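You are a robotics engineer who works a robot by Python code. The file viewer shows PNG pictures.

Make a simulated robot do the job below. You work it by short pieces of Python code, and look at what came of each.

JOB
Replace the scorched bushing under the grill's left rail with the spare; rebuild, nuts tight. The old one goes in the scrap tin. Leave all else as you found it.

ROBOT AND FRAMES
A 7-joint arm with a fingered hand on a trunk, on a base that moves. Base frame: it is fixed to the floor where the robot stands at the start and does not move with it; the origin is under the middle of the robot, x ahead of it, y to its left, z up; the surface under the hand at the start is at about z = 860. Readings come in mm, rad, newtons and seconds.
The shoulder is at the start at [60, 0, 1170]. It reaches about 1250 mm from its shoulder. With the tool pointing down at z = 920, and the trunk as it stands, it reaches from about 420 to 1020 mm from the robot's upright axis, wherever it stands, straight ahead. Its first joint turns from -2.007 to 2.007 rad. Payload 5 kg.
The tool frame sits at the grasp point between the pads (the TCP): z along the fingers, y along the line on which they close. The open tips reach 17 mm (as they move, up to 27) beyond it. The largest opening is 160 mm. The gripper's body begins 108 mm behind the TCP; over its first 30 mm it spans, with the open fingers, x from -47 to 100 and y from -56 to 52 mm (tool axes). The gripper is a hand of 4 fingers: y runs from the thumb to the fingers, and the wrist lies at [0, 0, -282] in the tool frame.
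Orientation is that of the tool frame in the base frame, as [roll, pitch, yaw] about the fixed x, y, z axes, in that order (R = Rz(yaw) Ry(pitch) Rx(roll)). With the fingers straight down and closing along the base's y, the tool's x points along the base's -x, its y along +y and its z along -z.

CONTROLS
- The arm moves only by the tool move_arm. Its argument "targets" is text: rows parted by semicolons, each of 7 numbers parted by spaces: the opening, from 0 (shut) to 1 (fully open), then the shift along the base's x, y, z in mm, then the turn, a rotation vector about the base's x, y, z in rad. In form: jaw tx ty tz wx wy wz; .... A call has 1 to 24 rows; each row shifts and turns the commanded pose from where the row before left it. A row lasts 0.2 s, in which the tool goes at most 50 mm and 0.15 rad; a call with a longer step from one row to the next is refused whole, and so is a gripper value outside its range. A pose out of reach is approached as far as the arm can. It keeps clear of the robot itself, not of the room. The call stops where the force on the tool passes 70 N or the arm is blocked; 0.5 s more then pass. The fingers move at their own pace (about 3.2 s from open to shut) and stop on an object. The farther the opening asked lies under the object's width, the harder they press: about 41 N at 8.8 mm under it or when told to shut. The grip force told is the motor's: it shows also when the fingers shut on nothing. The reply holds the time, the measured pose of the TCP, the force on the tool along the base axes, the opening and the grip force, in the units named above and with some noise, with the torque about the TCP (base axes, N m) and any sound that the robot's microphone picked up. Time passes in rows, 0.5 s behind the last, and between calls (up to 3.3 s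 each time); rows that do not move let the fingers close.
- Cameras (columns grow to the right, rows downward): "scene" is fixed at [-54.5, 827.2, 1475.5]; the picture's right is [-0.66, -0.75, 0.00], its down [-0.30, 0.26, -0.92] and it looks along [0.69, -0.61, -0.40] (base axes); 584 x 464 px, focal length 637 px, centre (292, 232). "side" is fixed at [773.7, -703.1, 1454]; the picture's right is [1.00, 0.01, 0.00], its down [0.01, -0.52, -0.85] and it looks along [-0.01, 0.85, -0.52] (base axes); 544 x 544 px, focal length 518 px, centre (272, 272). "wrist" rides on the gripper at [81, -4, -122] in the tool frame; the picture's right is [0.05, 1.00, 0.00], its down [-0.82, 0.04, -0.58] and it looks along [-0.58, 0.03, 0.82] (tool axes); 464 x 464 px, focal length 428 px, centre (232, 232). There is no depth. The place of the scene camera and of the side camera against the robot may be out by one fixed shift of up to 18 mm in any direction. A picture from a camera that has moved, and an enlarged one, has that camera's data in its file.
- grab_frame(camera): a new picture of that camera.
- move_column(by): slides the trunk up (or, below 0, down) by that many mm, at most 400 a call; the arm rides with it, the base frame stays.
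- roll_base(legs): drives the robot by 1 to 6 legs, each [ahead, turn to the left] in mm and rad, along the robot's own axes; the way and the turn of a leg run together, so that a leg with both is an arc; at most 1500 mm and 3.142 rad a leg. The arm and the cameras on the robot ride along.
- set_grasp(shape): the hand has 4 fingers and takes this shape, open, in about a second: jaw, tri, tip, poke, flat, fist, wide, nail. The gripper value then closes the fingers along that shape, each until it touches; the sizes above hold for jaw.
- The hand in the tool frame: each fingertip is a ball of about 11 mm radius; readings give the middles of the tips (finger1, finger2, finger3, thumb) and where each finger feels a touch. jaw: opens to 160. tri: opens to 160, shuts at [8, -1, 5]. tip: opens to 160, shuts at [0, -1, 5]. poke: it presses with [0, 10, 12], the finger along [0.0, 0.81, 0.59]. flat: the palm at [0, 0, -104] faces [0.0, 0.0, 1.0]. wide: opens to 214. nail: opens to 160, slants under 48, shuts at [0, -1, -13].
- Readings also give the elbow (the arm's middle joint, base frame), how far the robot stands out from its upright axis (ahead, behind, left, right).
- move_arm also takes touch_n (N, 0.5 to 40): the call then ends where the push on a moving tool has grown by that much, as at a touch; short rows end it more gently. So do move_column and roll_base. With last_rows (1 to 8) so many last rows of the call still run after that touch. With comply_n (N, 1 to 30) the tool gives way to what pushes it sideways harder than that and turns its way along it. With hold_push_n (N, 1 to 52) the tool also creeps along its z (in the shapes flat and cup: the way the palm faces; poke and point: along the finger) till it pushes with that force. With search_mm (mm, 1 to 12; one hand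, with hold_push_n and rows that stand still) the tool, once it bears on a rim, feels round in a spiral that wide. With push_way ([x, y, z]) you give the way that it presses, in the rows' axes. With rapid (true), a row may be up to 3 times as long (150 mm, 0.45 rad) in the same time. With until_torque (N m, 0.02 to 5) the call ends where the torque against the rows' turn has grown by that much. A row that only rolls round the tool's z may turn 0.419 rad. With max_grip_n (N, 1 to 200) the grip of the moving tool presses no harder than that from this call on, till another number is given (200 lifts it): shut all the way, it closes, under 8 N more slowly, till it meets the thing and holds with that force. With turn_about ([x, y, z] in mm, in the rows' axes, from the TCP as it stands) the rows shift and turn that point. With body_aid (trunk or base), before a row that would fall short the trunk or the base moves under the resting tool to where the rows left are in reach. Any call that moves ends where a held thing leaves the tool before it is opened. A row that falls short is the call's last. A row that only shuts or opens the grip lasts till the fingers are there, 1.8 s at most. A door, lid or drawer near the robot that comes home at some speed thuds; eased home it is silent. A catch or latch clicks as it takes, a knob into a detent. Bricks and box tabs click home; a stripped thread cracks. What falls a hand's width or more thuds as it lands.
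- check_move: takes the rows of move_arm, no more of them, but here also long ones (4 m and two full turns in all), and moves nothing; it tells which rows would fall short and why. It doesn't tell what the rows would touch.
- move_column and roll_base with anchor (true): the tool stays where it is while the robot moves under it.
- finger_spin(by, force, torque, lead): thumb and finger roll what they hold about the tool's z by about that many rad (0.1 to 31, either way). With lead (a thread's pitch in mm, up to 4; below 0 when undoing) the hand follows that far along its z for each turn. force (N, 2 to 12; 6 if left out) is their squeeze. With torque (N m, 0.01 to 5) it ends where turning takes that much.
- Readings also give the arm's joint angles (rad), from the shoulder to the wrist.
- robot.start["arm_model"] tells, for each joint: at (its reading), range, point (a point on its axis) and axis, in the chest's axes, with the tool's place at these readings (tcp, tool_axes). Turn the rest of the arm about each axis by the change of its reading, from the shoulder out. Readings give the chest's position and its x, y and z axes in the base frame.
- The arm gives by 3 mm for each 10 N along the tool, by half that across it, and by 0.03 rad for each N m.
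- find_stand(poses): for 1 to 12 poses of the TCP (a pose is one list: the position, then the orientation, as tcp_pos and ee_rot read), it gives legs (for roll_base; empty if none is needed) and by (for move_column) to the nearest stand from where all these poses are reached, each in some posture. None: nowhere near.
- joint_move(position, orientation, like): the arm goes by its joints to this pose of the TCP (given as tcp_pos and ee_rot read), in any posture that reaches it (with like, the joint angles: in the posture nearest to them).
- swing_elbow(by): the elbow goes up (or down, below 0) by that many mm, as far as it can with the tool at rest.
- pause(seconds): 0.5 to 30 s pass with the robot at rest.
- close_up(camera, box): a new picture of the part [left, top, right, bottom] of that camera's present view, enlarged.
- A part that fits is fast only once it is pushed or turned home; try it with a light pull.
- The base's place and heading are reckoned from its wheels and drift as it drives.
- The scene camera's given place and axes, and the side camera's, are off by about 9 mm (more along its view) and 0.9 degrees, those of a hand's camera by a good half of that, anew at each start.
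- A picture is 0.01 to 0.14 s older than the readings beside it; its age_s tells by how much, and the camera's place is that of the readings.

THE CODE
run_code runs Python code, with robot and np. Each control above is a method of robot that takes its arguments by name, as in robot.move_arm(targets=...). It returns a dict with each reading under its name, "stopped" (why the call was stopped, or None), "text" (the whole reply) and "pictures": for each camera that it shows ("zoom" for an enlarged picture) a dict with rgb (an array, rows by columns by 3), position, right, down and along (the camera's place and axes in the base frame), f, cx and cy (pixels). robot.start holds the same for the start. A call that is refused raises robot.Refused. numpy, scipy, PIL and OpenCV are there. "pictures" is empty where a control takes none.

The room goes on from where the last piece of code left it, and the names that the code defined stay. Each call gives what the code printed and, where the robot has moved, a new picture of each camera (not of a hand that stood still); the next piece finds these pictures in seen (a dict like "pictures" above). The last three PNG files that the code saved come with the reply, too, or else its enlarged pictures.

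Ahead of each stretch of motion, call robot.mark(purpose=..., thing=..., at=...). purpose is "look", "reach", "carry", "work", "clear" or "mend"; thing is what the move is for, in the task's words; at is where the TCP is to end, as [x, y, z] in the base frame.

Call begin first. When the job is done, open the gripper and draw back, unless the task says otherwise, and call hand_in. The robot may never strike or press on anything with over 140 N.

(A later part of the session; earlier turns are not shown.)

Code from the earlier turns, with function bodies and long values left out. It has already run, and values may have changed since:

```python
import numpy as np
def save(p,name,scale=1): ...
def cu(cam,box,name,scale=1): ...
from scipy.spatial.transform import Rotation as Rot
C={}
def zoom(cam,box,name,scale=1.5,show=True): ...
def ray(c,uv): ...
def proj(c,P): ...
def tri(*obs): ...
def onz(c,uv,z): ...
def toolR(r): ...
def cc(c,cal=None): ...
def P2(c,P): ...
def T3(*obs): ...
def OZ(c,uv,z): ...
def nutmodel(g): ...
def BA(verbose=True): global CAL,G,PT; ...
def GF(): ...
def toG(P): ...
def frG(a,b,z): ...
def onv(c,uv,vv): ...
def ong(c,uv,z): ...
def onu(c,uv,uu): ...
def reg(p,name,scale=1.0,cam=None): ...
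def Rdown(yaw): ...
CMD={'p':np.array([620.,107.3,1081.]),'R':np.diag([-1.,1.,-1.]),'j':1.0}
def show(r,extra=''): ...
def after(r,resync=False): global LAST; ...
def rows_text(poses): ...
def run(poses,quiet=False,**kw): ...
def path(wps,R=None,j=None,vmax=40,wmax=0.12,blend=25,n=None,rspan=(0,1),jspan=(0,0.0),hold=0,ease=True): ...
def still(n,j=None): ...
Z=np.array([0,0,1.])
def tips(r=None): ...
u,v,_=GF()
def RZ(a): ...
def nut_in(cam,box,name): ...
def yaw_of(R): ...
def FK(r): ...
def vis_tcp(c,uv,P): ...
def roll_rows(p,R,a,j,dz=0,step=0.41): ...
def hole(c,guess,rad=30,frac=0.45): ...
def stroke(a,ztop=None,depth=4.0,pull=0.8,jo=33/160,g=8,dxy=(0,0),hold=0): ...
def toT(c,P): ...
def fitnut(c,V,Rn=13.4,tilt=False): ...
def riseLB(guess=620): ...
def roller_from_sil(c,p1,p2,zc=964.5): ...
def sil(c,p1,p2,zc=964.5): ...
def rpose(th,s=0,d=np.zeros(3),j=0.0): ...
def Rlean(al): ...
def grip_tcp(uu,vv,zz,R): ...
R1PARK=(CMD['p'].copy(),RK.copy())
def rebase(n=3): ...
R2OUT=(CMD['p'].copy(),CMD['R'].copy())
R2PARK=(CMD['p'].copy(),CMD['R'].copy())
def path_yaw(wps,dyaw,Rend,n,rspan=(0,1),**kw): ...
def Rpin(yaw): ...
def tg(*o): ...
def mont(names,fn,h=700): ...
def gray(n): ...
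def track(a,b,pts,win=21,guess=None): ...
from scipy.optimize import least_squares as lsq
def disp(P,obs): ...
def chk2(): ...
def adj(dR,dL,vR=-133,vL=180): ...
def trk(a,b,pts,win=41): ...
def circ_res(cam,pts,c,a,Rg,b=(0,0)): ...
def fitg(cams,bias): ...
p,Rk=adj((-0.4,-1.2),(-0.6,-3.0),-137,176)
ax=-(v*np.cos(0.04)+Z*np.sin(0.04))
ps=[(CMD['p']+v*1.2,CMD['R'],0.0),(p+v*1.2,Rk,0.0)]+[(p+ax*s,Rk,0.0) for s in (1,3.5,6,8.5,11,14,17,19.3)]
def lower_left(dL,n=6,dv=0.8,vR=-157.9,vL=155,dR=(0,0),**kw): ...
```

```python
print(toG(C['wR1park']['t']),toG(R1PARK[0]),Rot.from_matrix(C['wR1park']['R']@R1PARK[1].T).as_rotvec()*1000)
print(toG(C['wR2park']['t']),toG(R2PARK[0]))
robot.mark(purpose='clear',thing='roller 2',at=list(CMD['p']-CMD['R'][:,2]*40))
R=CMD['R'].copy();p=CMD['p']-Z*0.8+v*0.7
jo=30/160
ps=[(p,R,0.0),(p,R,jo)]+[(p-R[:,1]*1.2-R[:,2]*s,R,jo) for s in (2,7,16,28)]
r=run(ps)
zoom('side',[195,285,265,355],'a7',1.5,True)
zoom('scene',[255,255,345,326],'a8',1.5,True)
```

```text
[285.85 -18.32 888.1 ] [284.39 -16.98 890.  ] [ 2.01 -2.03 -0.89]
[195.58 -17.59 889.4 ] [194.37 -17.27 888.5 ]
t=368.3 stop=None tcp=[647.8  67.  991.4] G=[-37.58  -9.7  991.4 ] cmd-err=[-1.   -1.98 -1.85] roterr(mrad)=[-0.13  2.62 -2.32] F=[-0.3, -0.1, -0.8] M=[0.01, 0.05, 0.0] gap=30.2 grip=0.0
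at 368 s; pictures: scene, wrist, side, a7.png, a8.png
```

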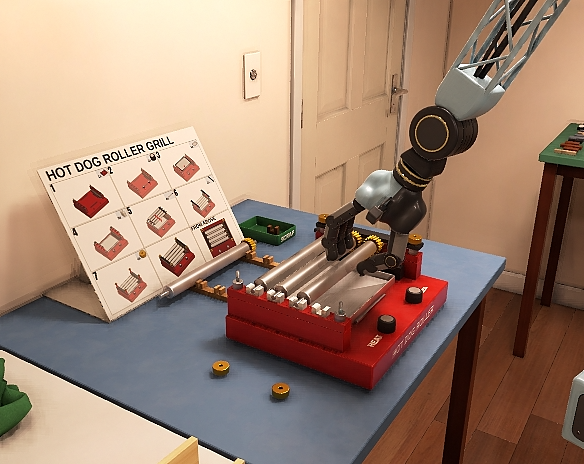

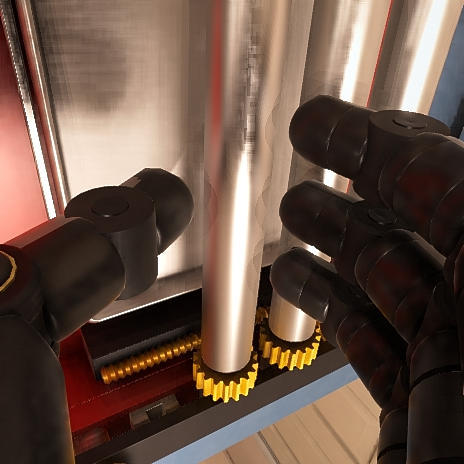

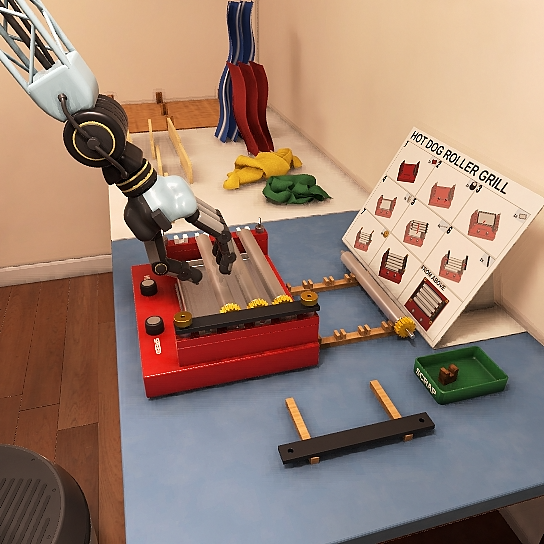

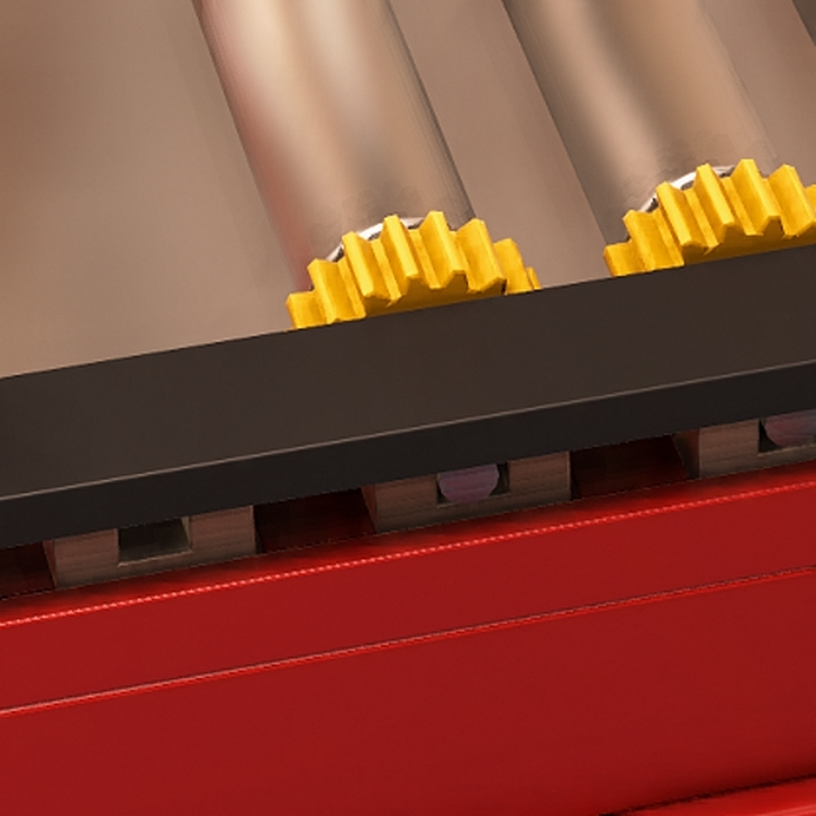

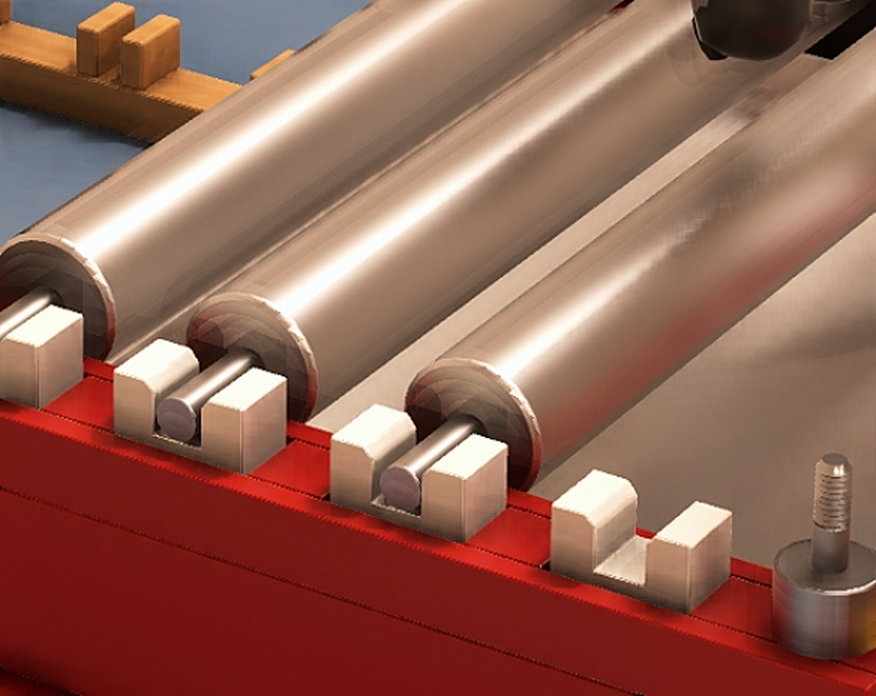

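```python
CMD['p']=CMD['p']+np.array([0,-2.5,-2.5])
tp=frG(285.3,-17.8,888.8);RK=R1PARK[1].copy()
robot.mark(purpose='reach',thing='front roller',at=list(tp))
p=CMD['p']
ps=path([p-CMD['R'][:,2]*25+Z*22,frG(215,-15,1035),tp-RK[:,2]*75,tp-RK[:,2]*6],R=RK,j=36/160,n=22,blend=45,rspan=(0.15,0.7),jspan=(0.1,0.1))
print([tuple(toG(q[0]).round()) for q in ps])
r=run(ps)
zoom('wrist',[0,0,464,464],'a5',2,False)
mont(['wR1park','a5'],'m1.png')
```

```text
[(np.float64(-39.0), np.float64(-11.0), np.float64(999.0)), (np.float64(-44.0), np.float64(-11.0), np.float64(1016.0)), (np.float64(-30.0), np.float64(-11.0), np.float64(1032.0)), (np.float64(-8.0), np.float64(-12.0), np.float64(1034.0)), (np.float64(14.0), np.float64(-12.0), np.float64(1035.0)), (np.float64(36.0), np.float64(-12.0), np.float64(1035.0)), (np.float64(58.0), np.float64(-13.0), np.float64(1035.0)), (np.float64(80.0), np.float64(-13.0), np.float64(1035.0)), (np.float64(102.0), np.float64(-13.0), np.float64(1035.0)), (np.float64(124.0), np.float64(-14.0), np.float64(1035.0)), (np.float64(146.0), np.float64(-14.0), np.float64(1035.0)), (np.float64(169.0), np.float64(-14.0), np.float64(1035.0)), (np.float64(190.0), np.float64(-15.0), np.float64(1033.0)), (np.float64(211.0), np.float64(-15.0), np.float64(1026.0)), (np.float64(229.0), np.float64(-16.0), np.float64(1013.0)), (np.float64(244.0), np.float64(-16.0), np.float64(996.0)), (np.float64(256.0), np.float64(-17.0), np.float64(978.0)), (np.float64(267.0), np.float64(-18.0), np.float64(959.0)), (np.float64(274.0), np.float64(-18.0), np.float64(938.0)), (np.float64(279.0), np.float64(-18.0), np.float64(916.0)), (np.float64(283.0), np.float64(-18.0), np.float64(901.0)), (np.float64(284.0), np.float64(-18.0), np.float64(895.0))]
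t=373.3 stop=None tcp=[957.3 152.8 896. ] G=[283.53 -16.16 896.  ] cmd-err=[-0.97  1.42  1.33] roterr(mrad)=[ 2.35  2.62 -3.32] F=[0.7, 0.3, -0.5] M=[0.02, 0.01, 0.01] gap=34.8 grip=0.1
at 373 s; pictures: scene, wrist, side, m1.png
```

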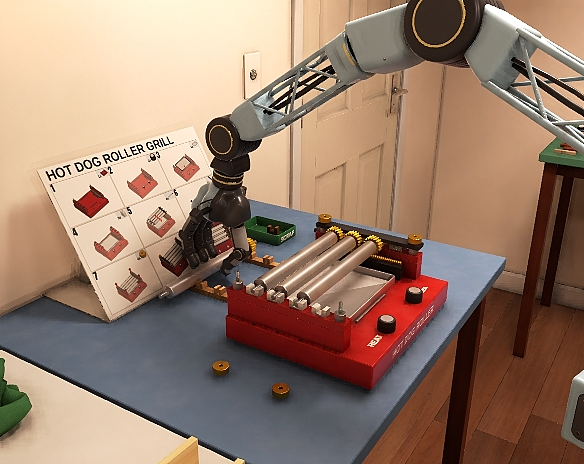

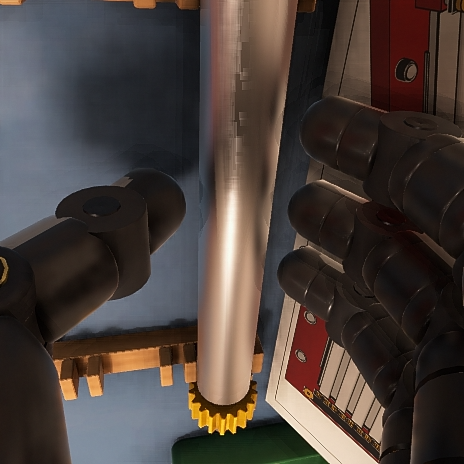

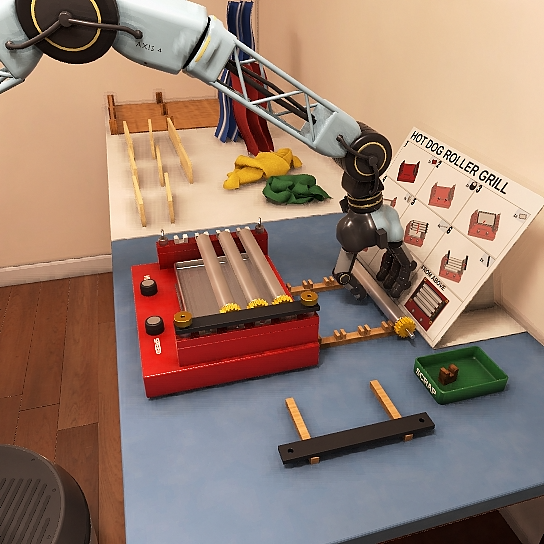

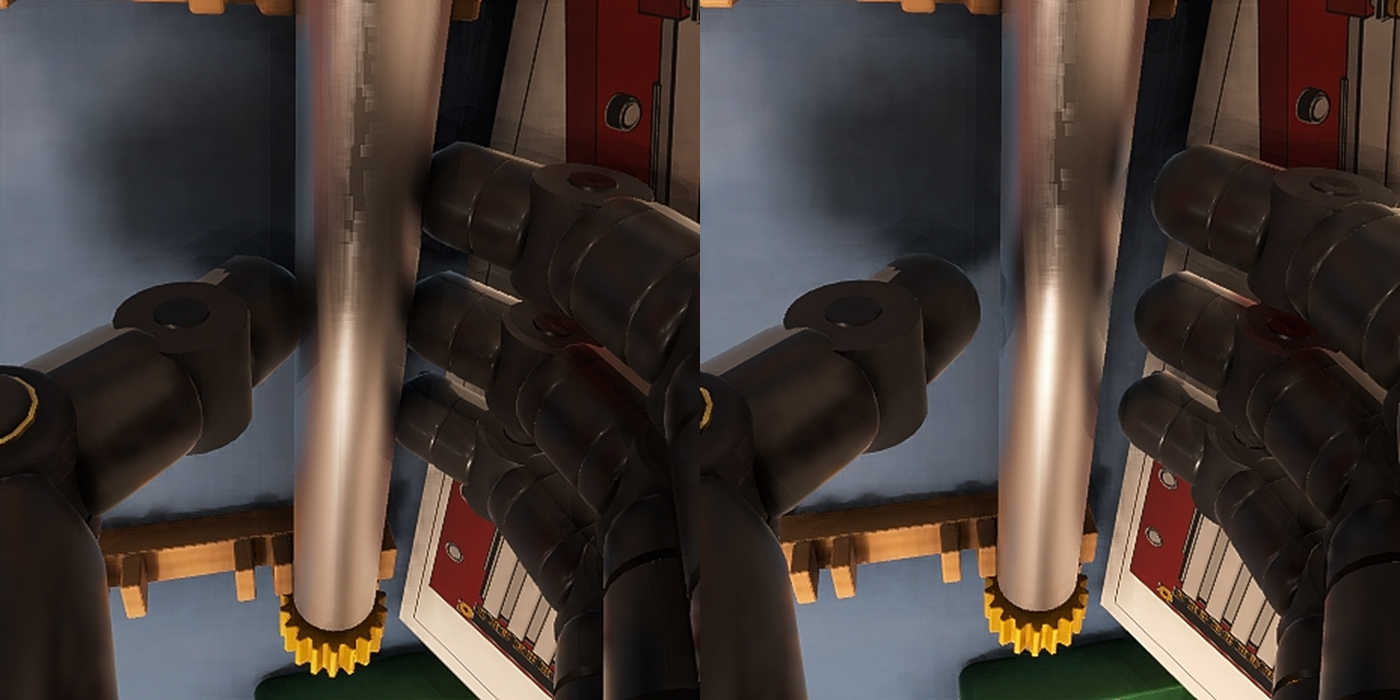

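```python
p=CMD['p']+RK[:,2]*7.2-v*1.6+u*0.2
r=run([(CMD['p']*0.35+p*0.65,RK,36/160),(p,RK,33/160),(p,RK,0.0)],max_grip_n=25);print(r.get('touch'),r['fingertips'])
zoom('wrist',[0,0,464,464],'a5',2,False)
mont(['wR1park','a5'],'m1.png')
mont(['dR1out','sR1out'],'m2.png')
```

```text
t=376.0 stop=None tcp=[961.5 152.5 889. ] G=[287.46 -17.65 889.  ] cmd-err=[1.14 2.17 1.37] roterr(mrad)=[ 2.35  2.63 -1.32] F=[-0.5, -0.6, -0.2] M=[-0.05, -0.01, -0.01] gap=22.2 grip=25.4 
[[29.9, 12.3, 3.4], [-0.3, 11.0, 4.1], [-29.7, 12.4, 3.9], [-0.4, -14.1, 3.4]] [[29.9, 19.9, 6.3], [0.3, 20.6, 5.5], [-30.3, 20.9, 6.1], [-0.1, -24.1, 3.7]]
at 376 s; pictures: scene, wrist, side, m1.png, m2.png
```

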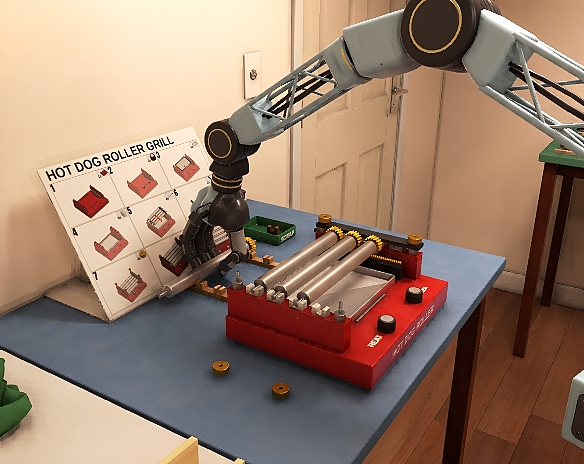

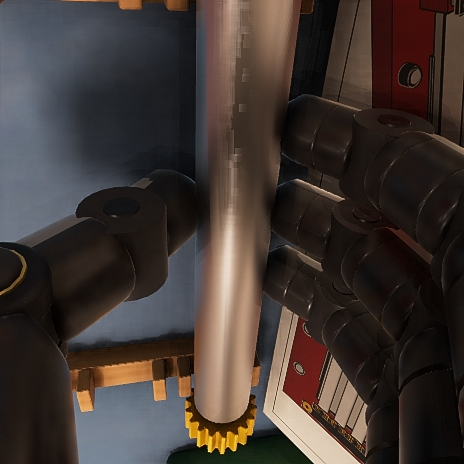

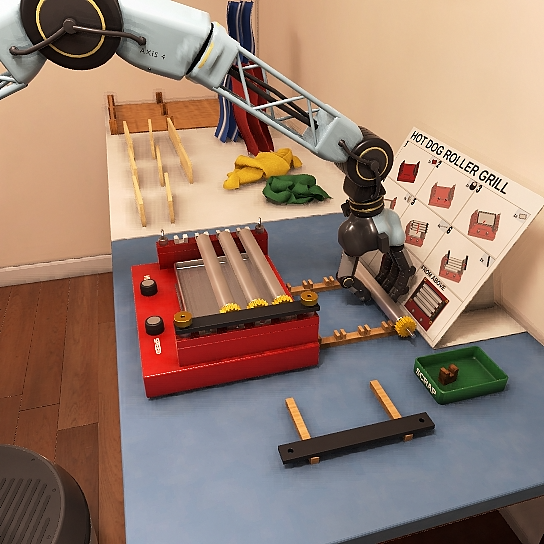

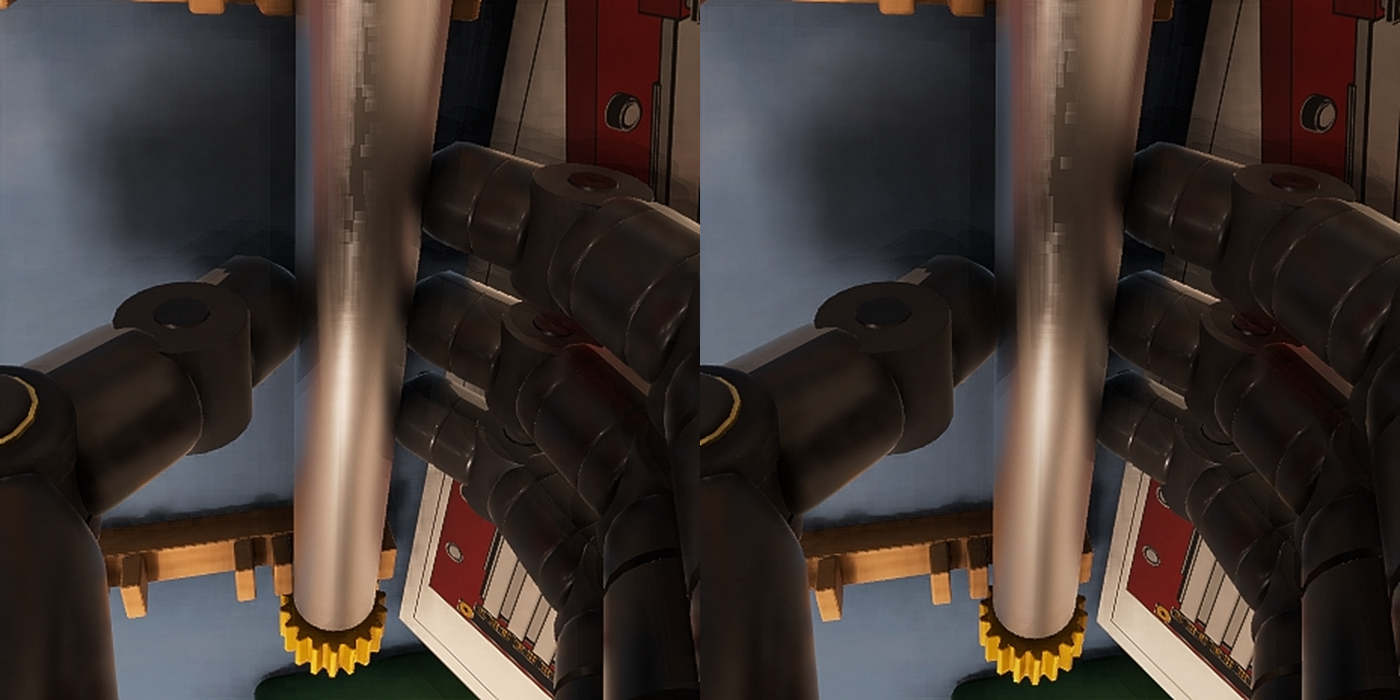

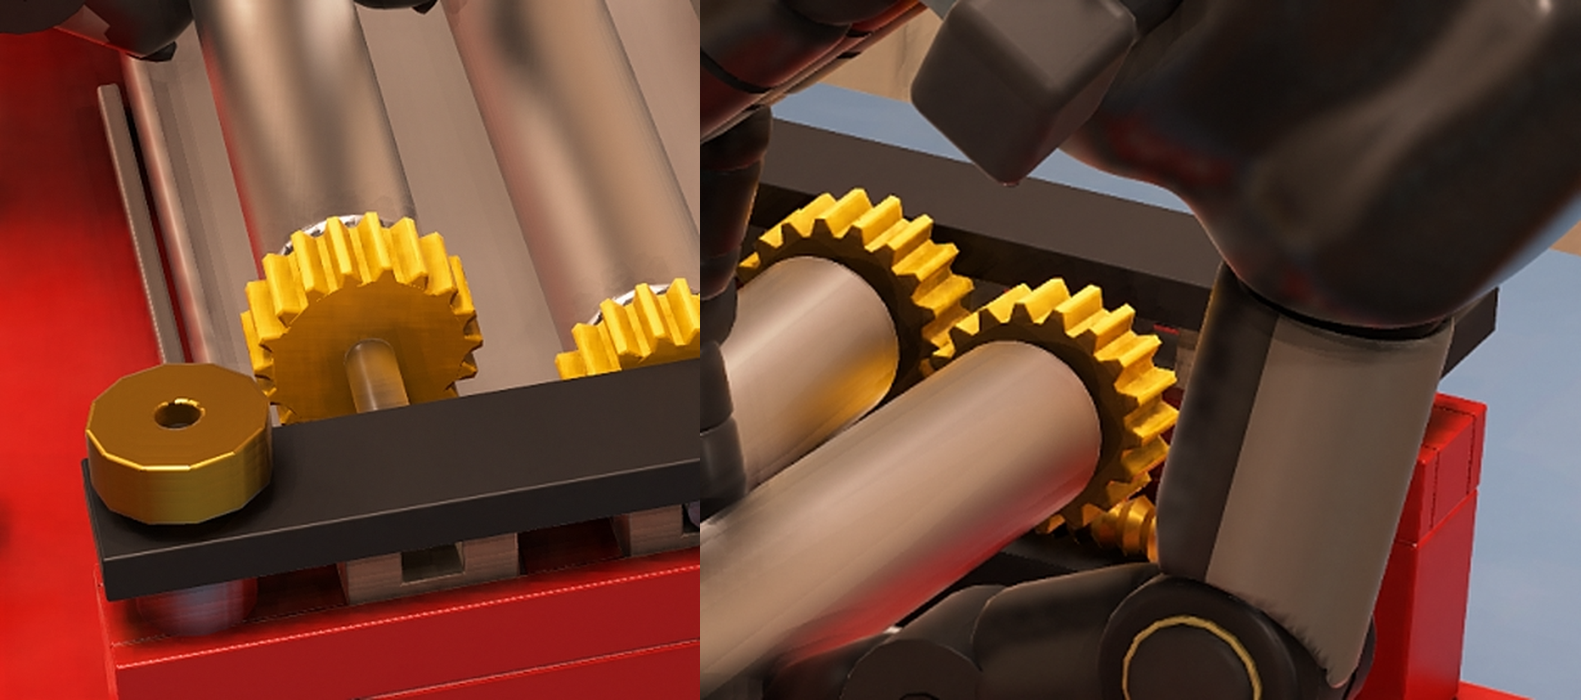

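```python
Rout=Rot.from_rotvec(Z*0.005).as_matrix()@R2OUT[1]
Pout=frG(-63.6,15.0,980.0)
robot.mark(purpose='carry',thing='front roller',at=list(frG(-64,-10,969)))
p0=CMD['p'].copy()
ps=path([p0+Z*30,p0+Z*75-u*20,frG(205,-10,1045),frG(-60,15,1048),Pout+Z*16],R=Rout,n=23,blend=40,rspan=(0.25,0.8))
ps=[(p0+Z*3,CMD['R'],0.0)]+ps
print(max(np.linalg.norm(a[0]-b[0]) for a,b in zip(ps,ps[1:])))
r=run(ps);print(r.get('touch'),r['joint angles'])
zoom('side',[165,275,235,345],'a7',2,True)
zoom('scene',[360,220,430,276],'a9',2,True)
zoom('scene',[255,255,345,326],'a8',2,True)
```

```text
22.77248045823085
t=381.3 stop=None tcp=[615.2  83.8 998.7] G=[-64.    15.73 998.7 ] cmd-err=[-0.59  0.58  2.7 ] roterr(mrad)=[ 1.63  1.54 -5.24] F=[0.0, -0.6, -2.0] M=[0.03, 0.0, 0.0] gap=22.3 grip=25.0 
[[30.1, 12.7, 4.3], [0.8, 13.2, 2.7], [-30.0, 12.4, 4.9], [-0.5, -13.9, 3.4]] [0.482, 0.346, 0.6, 2.391, 0.026, -0.033, -0.255]
at 381 s; pictures: scene, wrist, side, a7.png, a9.png, a8.png
```

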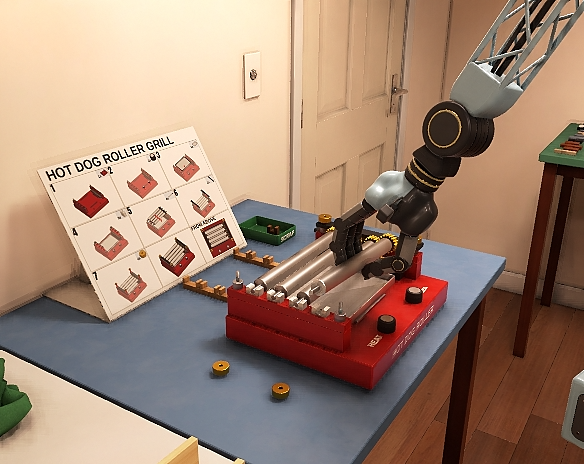

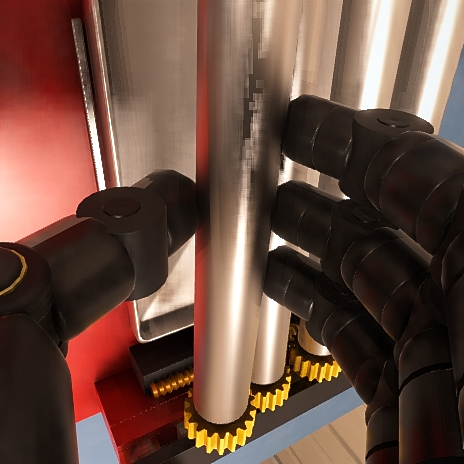

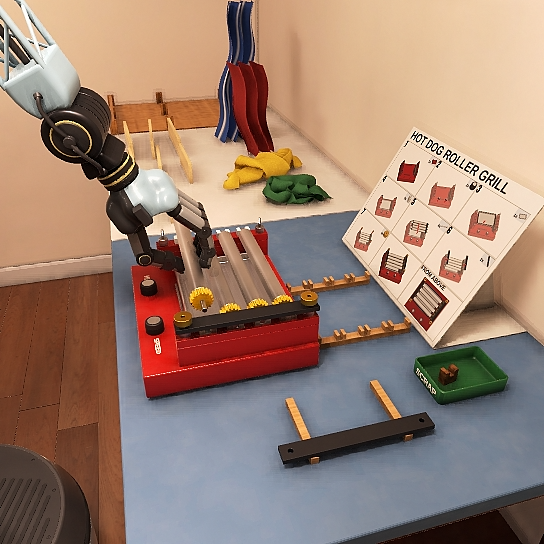

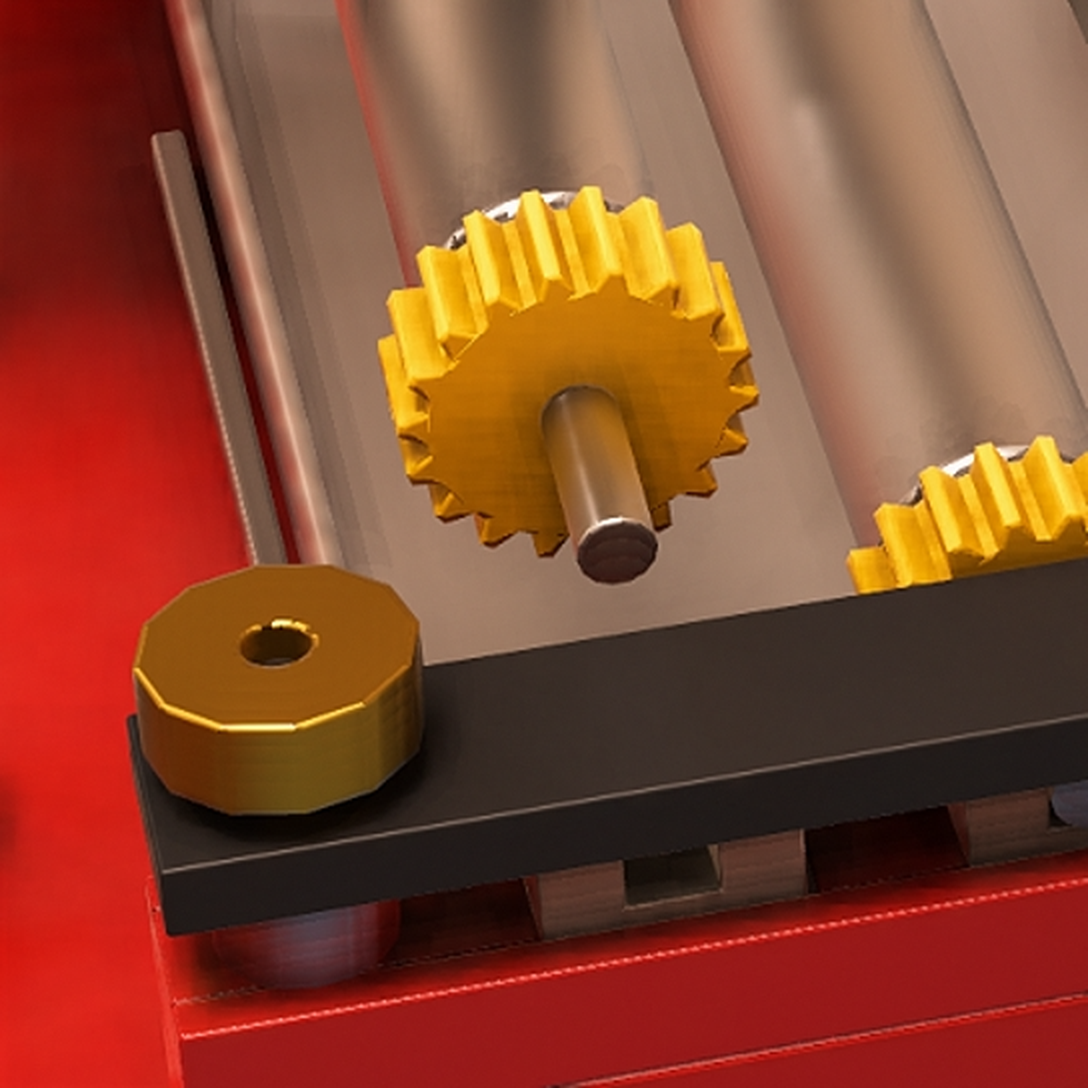

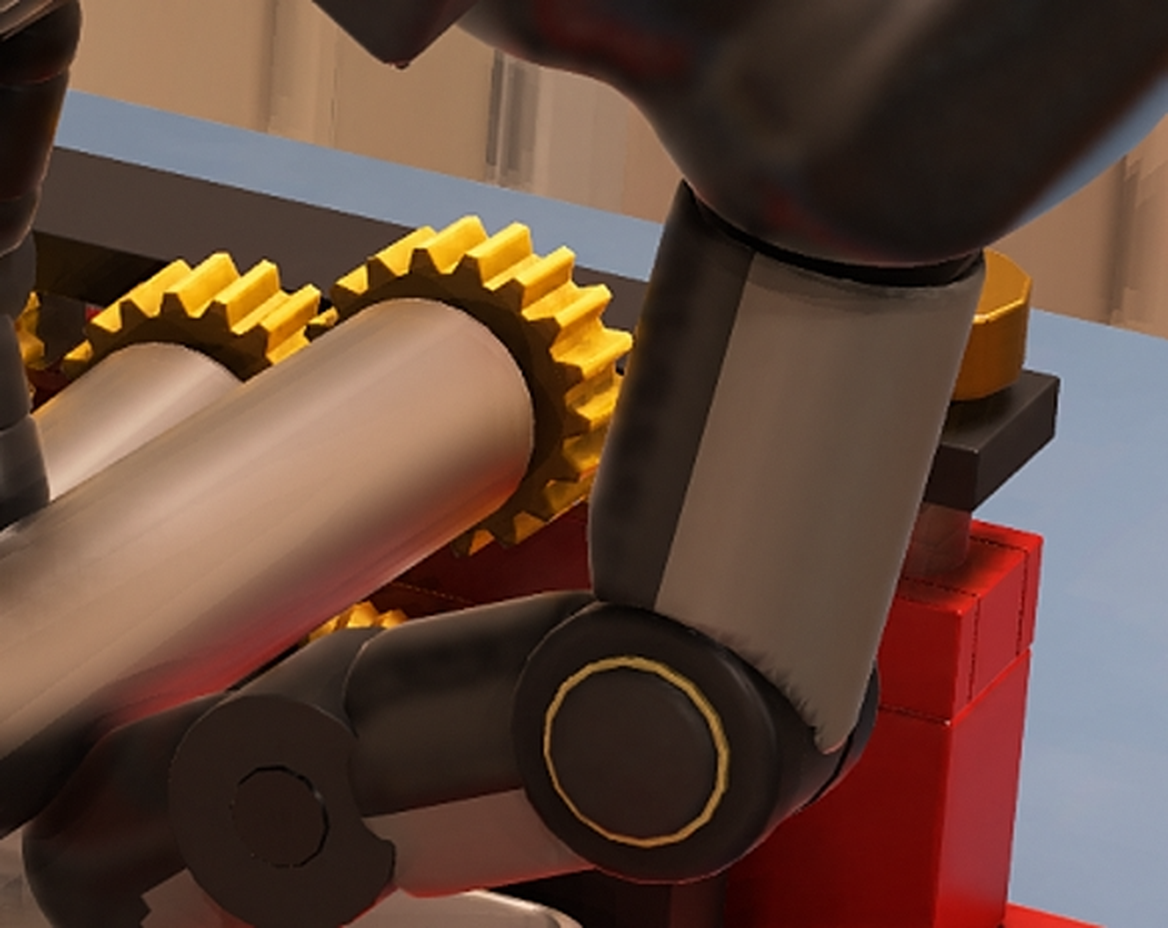

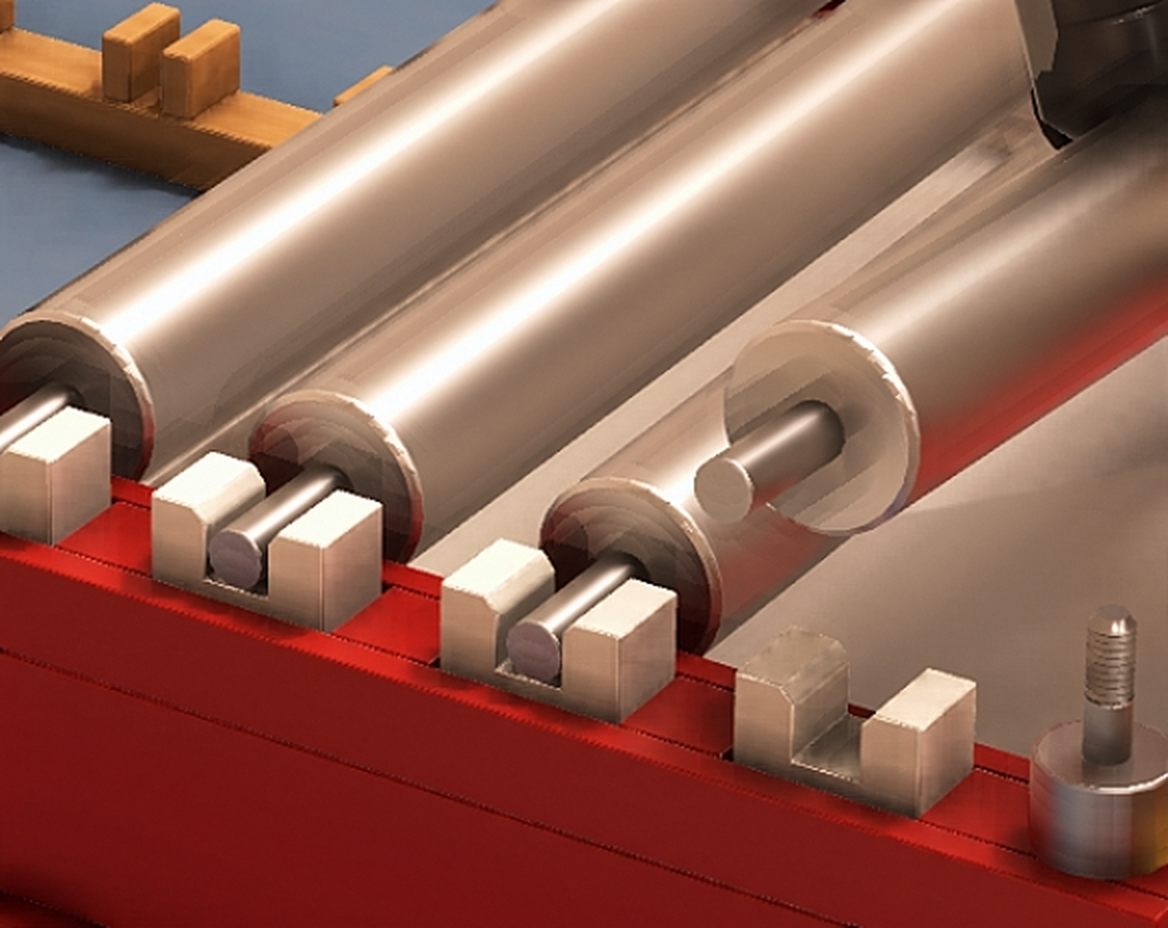

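```python
def fit2(held,ref,th=0.075,x0=(-63,-111,985,-21,-135,964.6)):
    cams=list(held)
    def f(x):
        res=[]
        for O,c,t in ((held,x[0:3],th),(ref,x[3:6],0.0)):
            a=v*np.cos(t)+Z*np.sin(t);cw=frG(*c)
            for cam in cams:
                res+=circ_res(cam,O[cam][1],cw,a,x[6])+circ_res(cam,O[cam][0],cw+a*x[7],a,x[6])
        return np.array(res)
    s=lsq(f,list(x0)+[17.4,14.8],loss='soft_l1',f_scale=0.3);print(s.x.round(2),'d',(s.x[:3]-s.x[3:6]).round(2),np.std(s.fun).round(2));return s.x
H={'a7':([(385,337),(397,291),(428,247),(474,212),(530,191),(590,186),(647,198),(690,225)],[(430,376),(458,336),(503,301),(555,281),(612,277),(667,287),(712,313),(742,351),(757,397),(745,445),(712,490),(665,527),(548,555),(492,545),(447,518),(418,480)]),
   'a9':([(340,285),(378,258),(422,248),(470,257),(517,283),(554,322),(578,368),(587,421),(580,472),(555,518),(510,545),(463,556)],[(427,228),(472,217),(519,224),(567,249),(604,287),(630,335)])}
RF={'a7':([(855,549),(885,505),(928,467),(984,444),(1043,436)],[(963,552),(1015,527),(1075,518)]),
   'a9':([(92,325),(130,300),(173,293),(221,303),(268,330)],[(180,260),(221,253),(268,263),(313,287)])}
x=fit2(H,RF)
C['r1a']=C['a7'];C['r1b']=C['a9'];X1=x.copy()
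print('root',onv('a7',(578,420),x[1]),'tip',onv('a7',(617,551),x[1]-21.3))
print('slot1',onv('a7',(624,906),-156.9),onv('a7',(721,892),-156.9))
print('left tip',onv('a8',(722,489),x[1]-21.3+312.5))
```

```text
[ -63.41 -112.14  987.26  -22.33 -136.19  965.28   17.56   14.84] d [-41.08  24.04  21.98] 0.29
root [ -63.71 -112.14  987.03] tip [ -63.55 -133.44  985.58]
slot1 [ -68.58 -156.9   960.57] [ -59.11 -156.9   960.24]
left tip [ -61.07  179.06 1008.78]
at 381 s; pictures: none, as the robot has not moved
```

```python
p,Rk=adj((-0.2,-19.0),(-2.4,-20.3),-133,179)
r=run(path([p-v*1.0],R=Rk,n=6))
zoom('side',[165,275,235,345],'a7',2,True)
zoom('scene',[360,220,430,276],'a9',2,True)
zoom('scene',[255,255,345,326],'a8',2,True)
```

```text
t=383.3 stop=None tcp=[615.7  85.  978.5] G=[-63.18  16.74 978.5 ] cmd-err=[0.81 3.1  2.12] roterr(mrad)=[-1.51 -4.68 -2.67] F=[0.3, -0.1, -1.8] M=[-0.03, 0.01, 0.01] gap=22.3 grip=25.2
at 383 s; pictures: scene, wrist, side, a7.png, a9.png, a8.png
```

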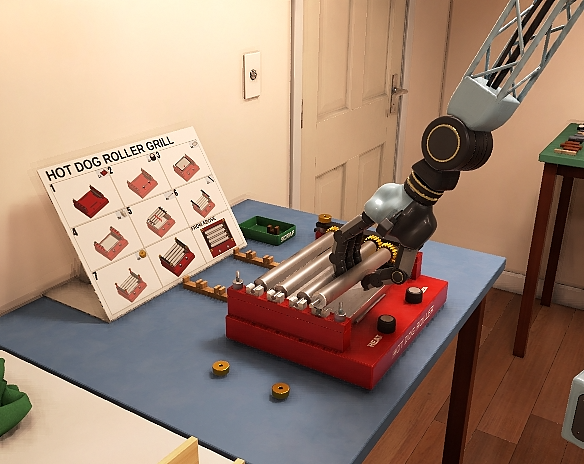

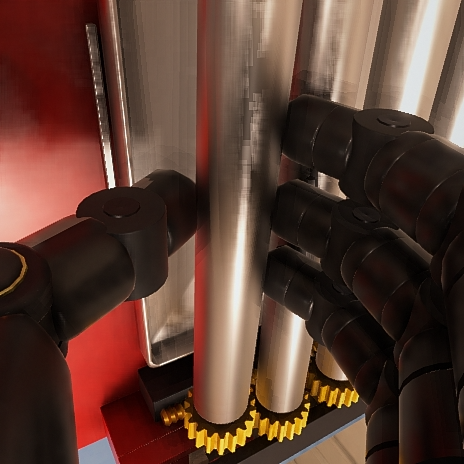

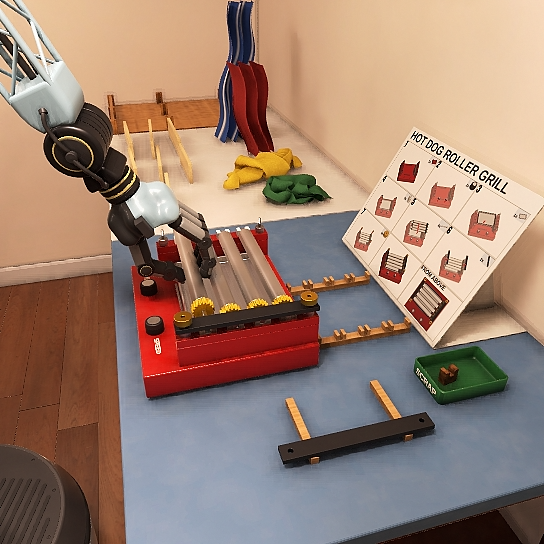

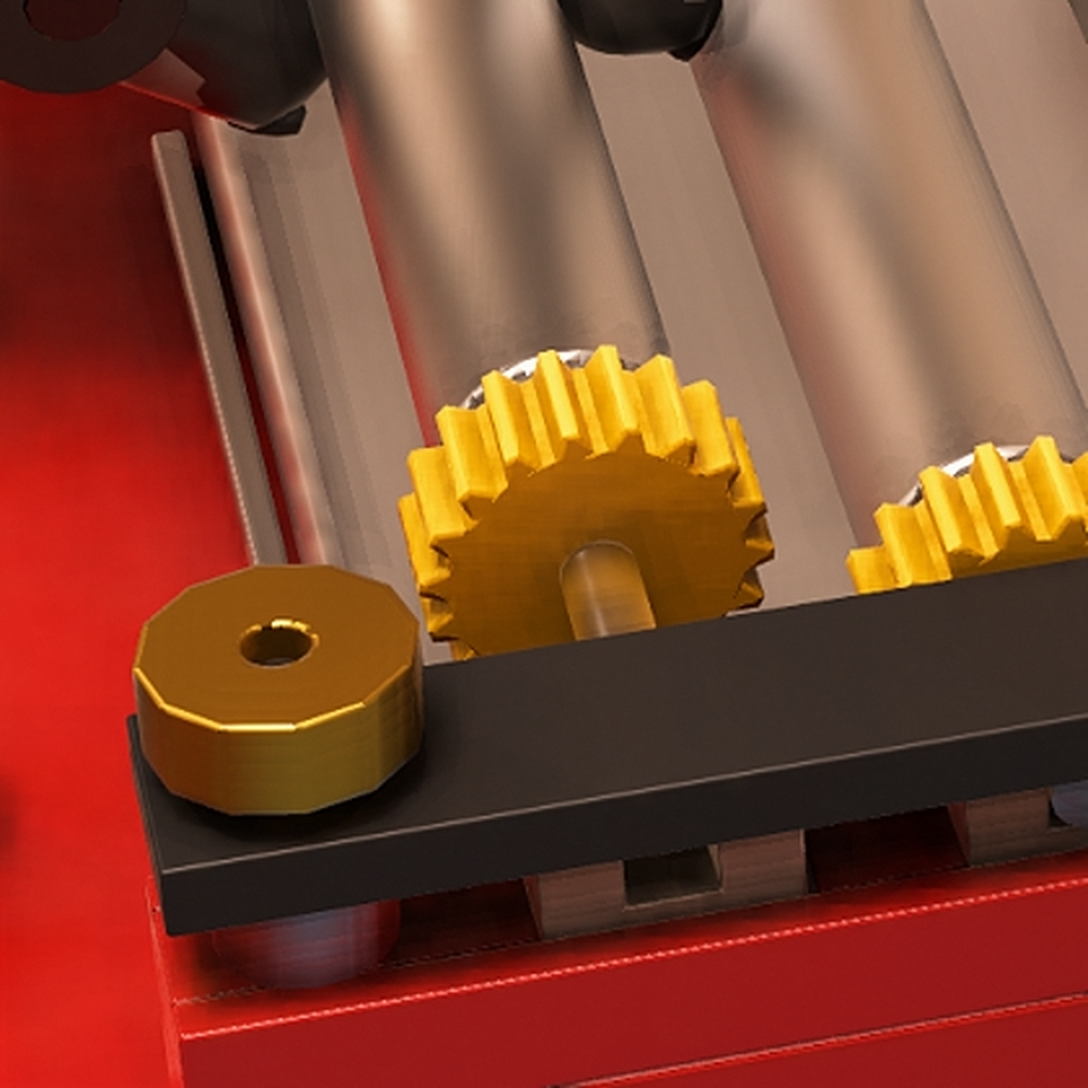

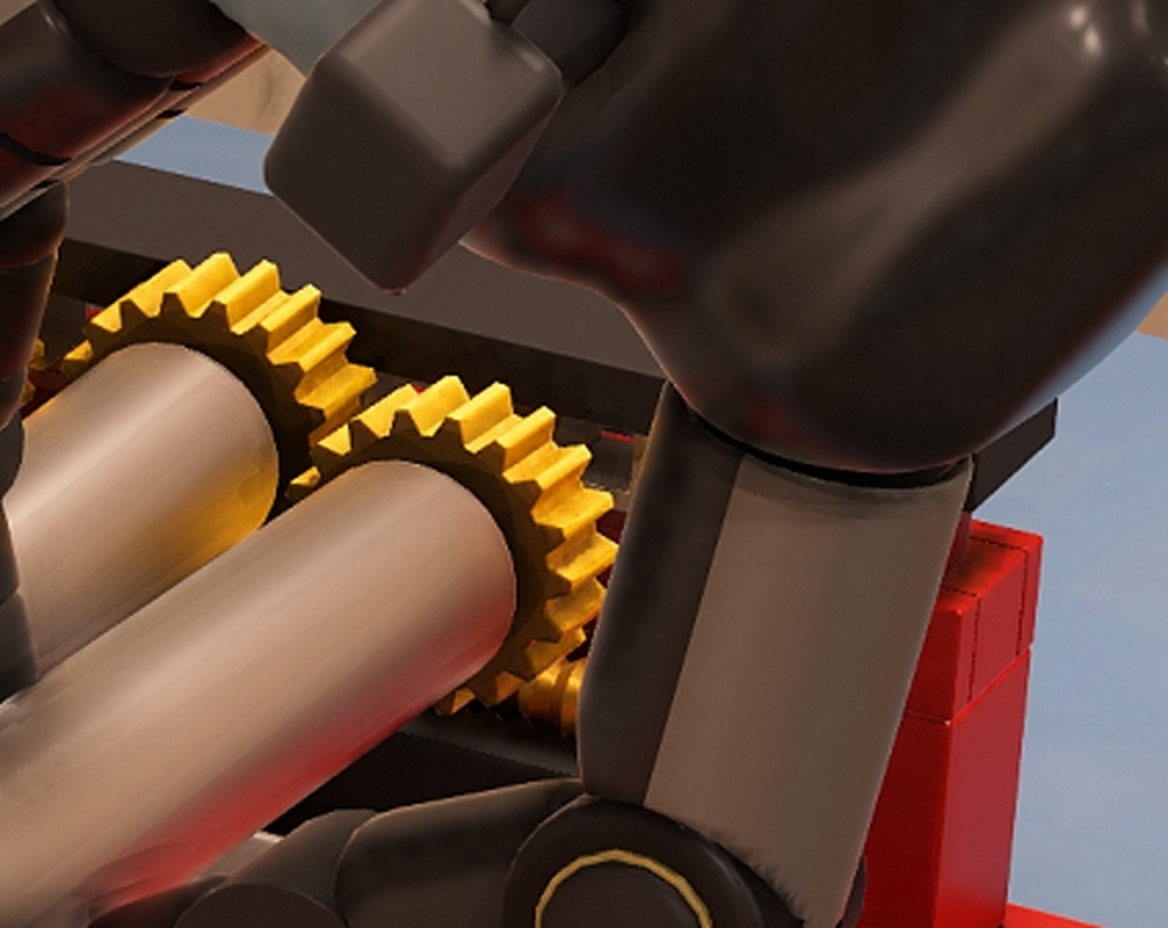

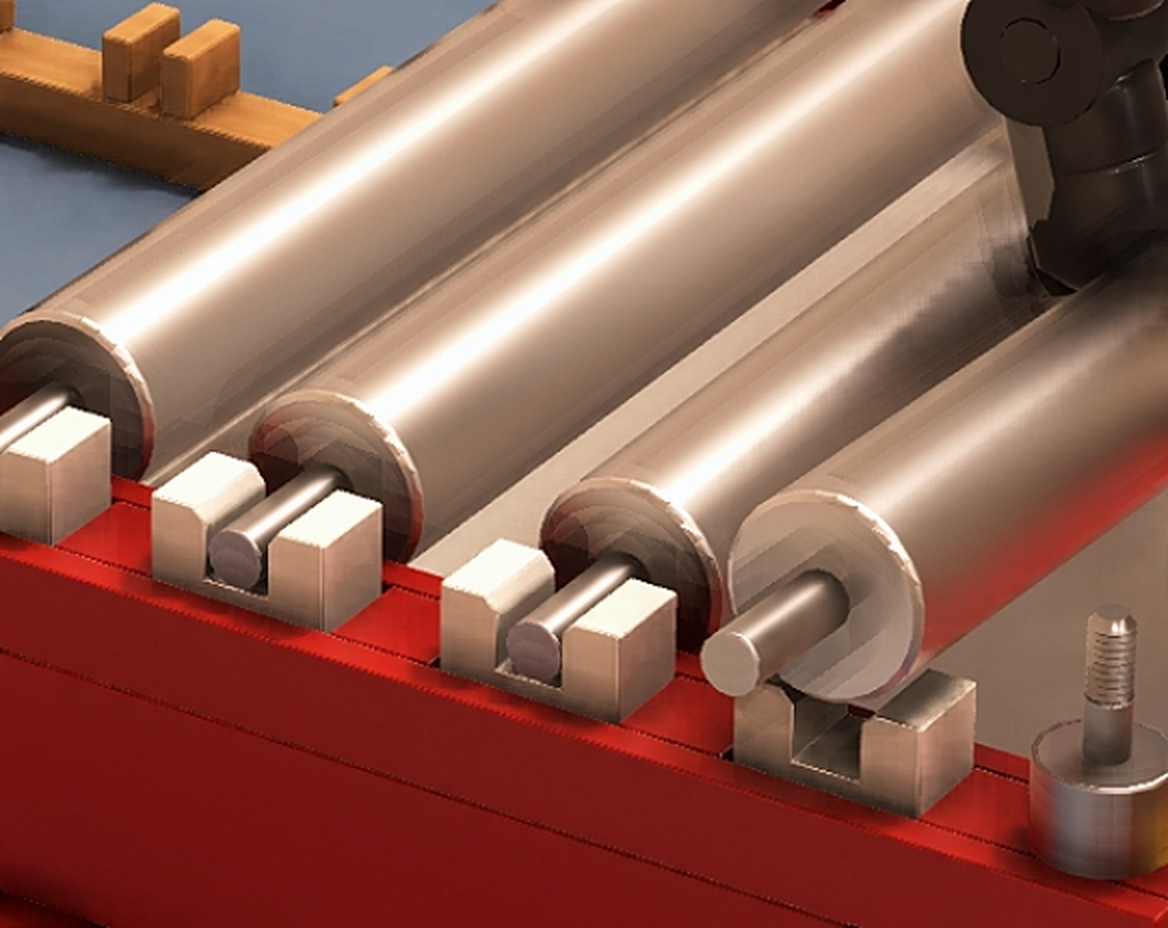

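```python
H={'a7':([(405,496),(417,450),(447,406),(492,371),(548,351),(607,346),(662,355),(705,381)],[(447,534),(476,495),(520,460),(572,438),(630,435),(683,445),(728,470),(758,507),(773,553)]),
   'a9':([(322,447),(358,419),(402,410),(450,420),(497,446),(535,484),(560,532),(568,583),(561,635)],[(408,389),(452,377),(500,383),(547,409),(584,447),(609,495)])}
x=fit2(H,RF,0.07,(-63,-111,968,-21,-135,964.6))
print('root',onv('a7',(597,577),x[1]))
print('left tip',onv('a8',(728,663),x[1]-21.3+312.5))
```

```text
[ -62.84 -111.49  967.6   -22.34 -136.16  965.27   17.56   14.79] d [-40.5   24.67   2.33] 0.25
root [ -63.03 -111.49  967.23]
left tip [-62.86 179.71 986.43]
at 383 s; pictures: none, as the robot has not moved
```

```python
robot.mark(purpose='work',thing='front roller',at=list(frG(-64,-10,969)))
p,Rk=adj((-0.8,0.5),(-0.8,1.6),-133,179)
ax=-(v*np.cos(0.02)+Z*np.sin(0.02))
ps=[(p+ax*s,Rk,0.0) for s in (2,5,8,10.5,13,16,19,21.5,23.3)]
r=run(ps,touch_n=5);CMD['R']=Rk
zoom('side',[165,275,235,345],'a7',2,True)
zoom('scene',[255,255,345,326],'a8',2,True)
```

```text
t=385.3 stop=stopped in row 7: the force on the tool changed by as much as was asked; the commanded pose now lies on the row's line, as far along as the tool got tcp=[617.7  71.3 979.5] G=[-65.19   3.04 979.5 ] cmd-err=[-3.1  11.95  2.56] roterr(mrad)=[ 0.68  3.36 -2.13] F=[-0.2, -0.1, -2.2] M=[0.0, 0.01, -0.01] gap=22.3 grip=24.9
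at 385 s; pictures: scene, wrist, side, a7.png, a8.png
```

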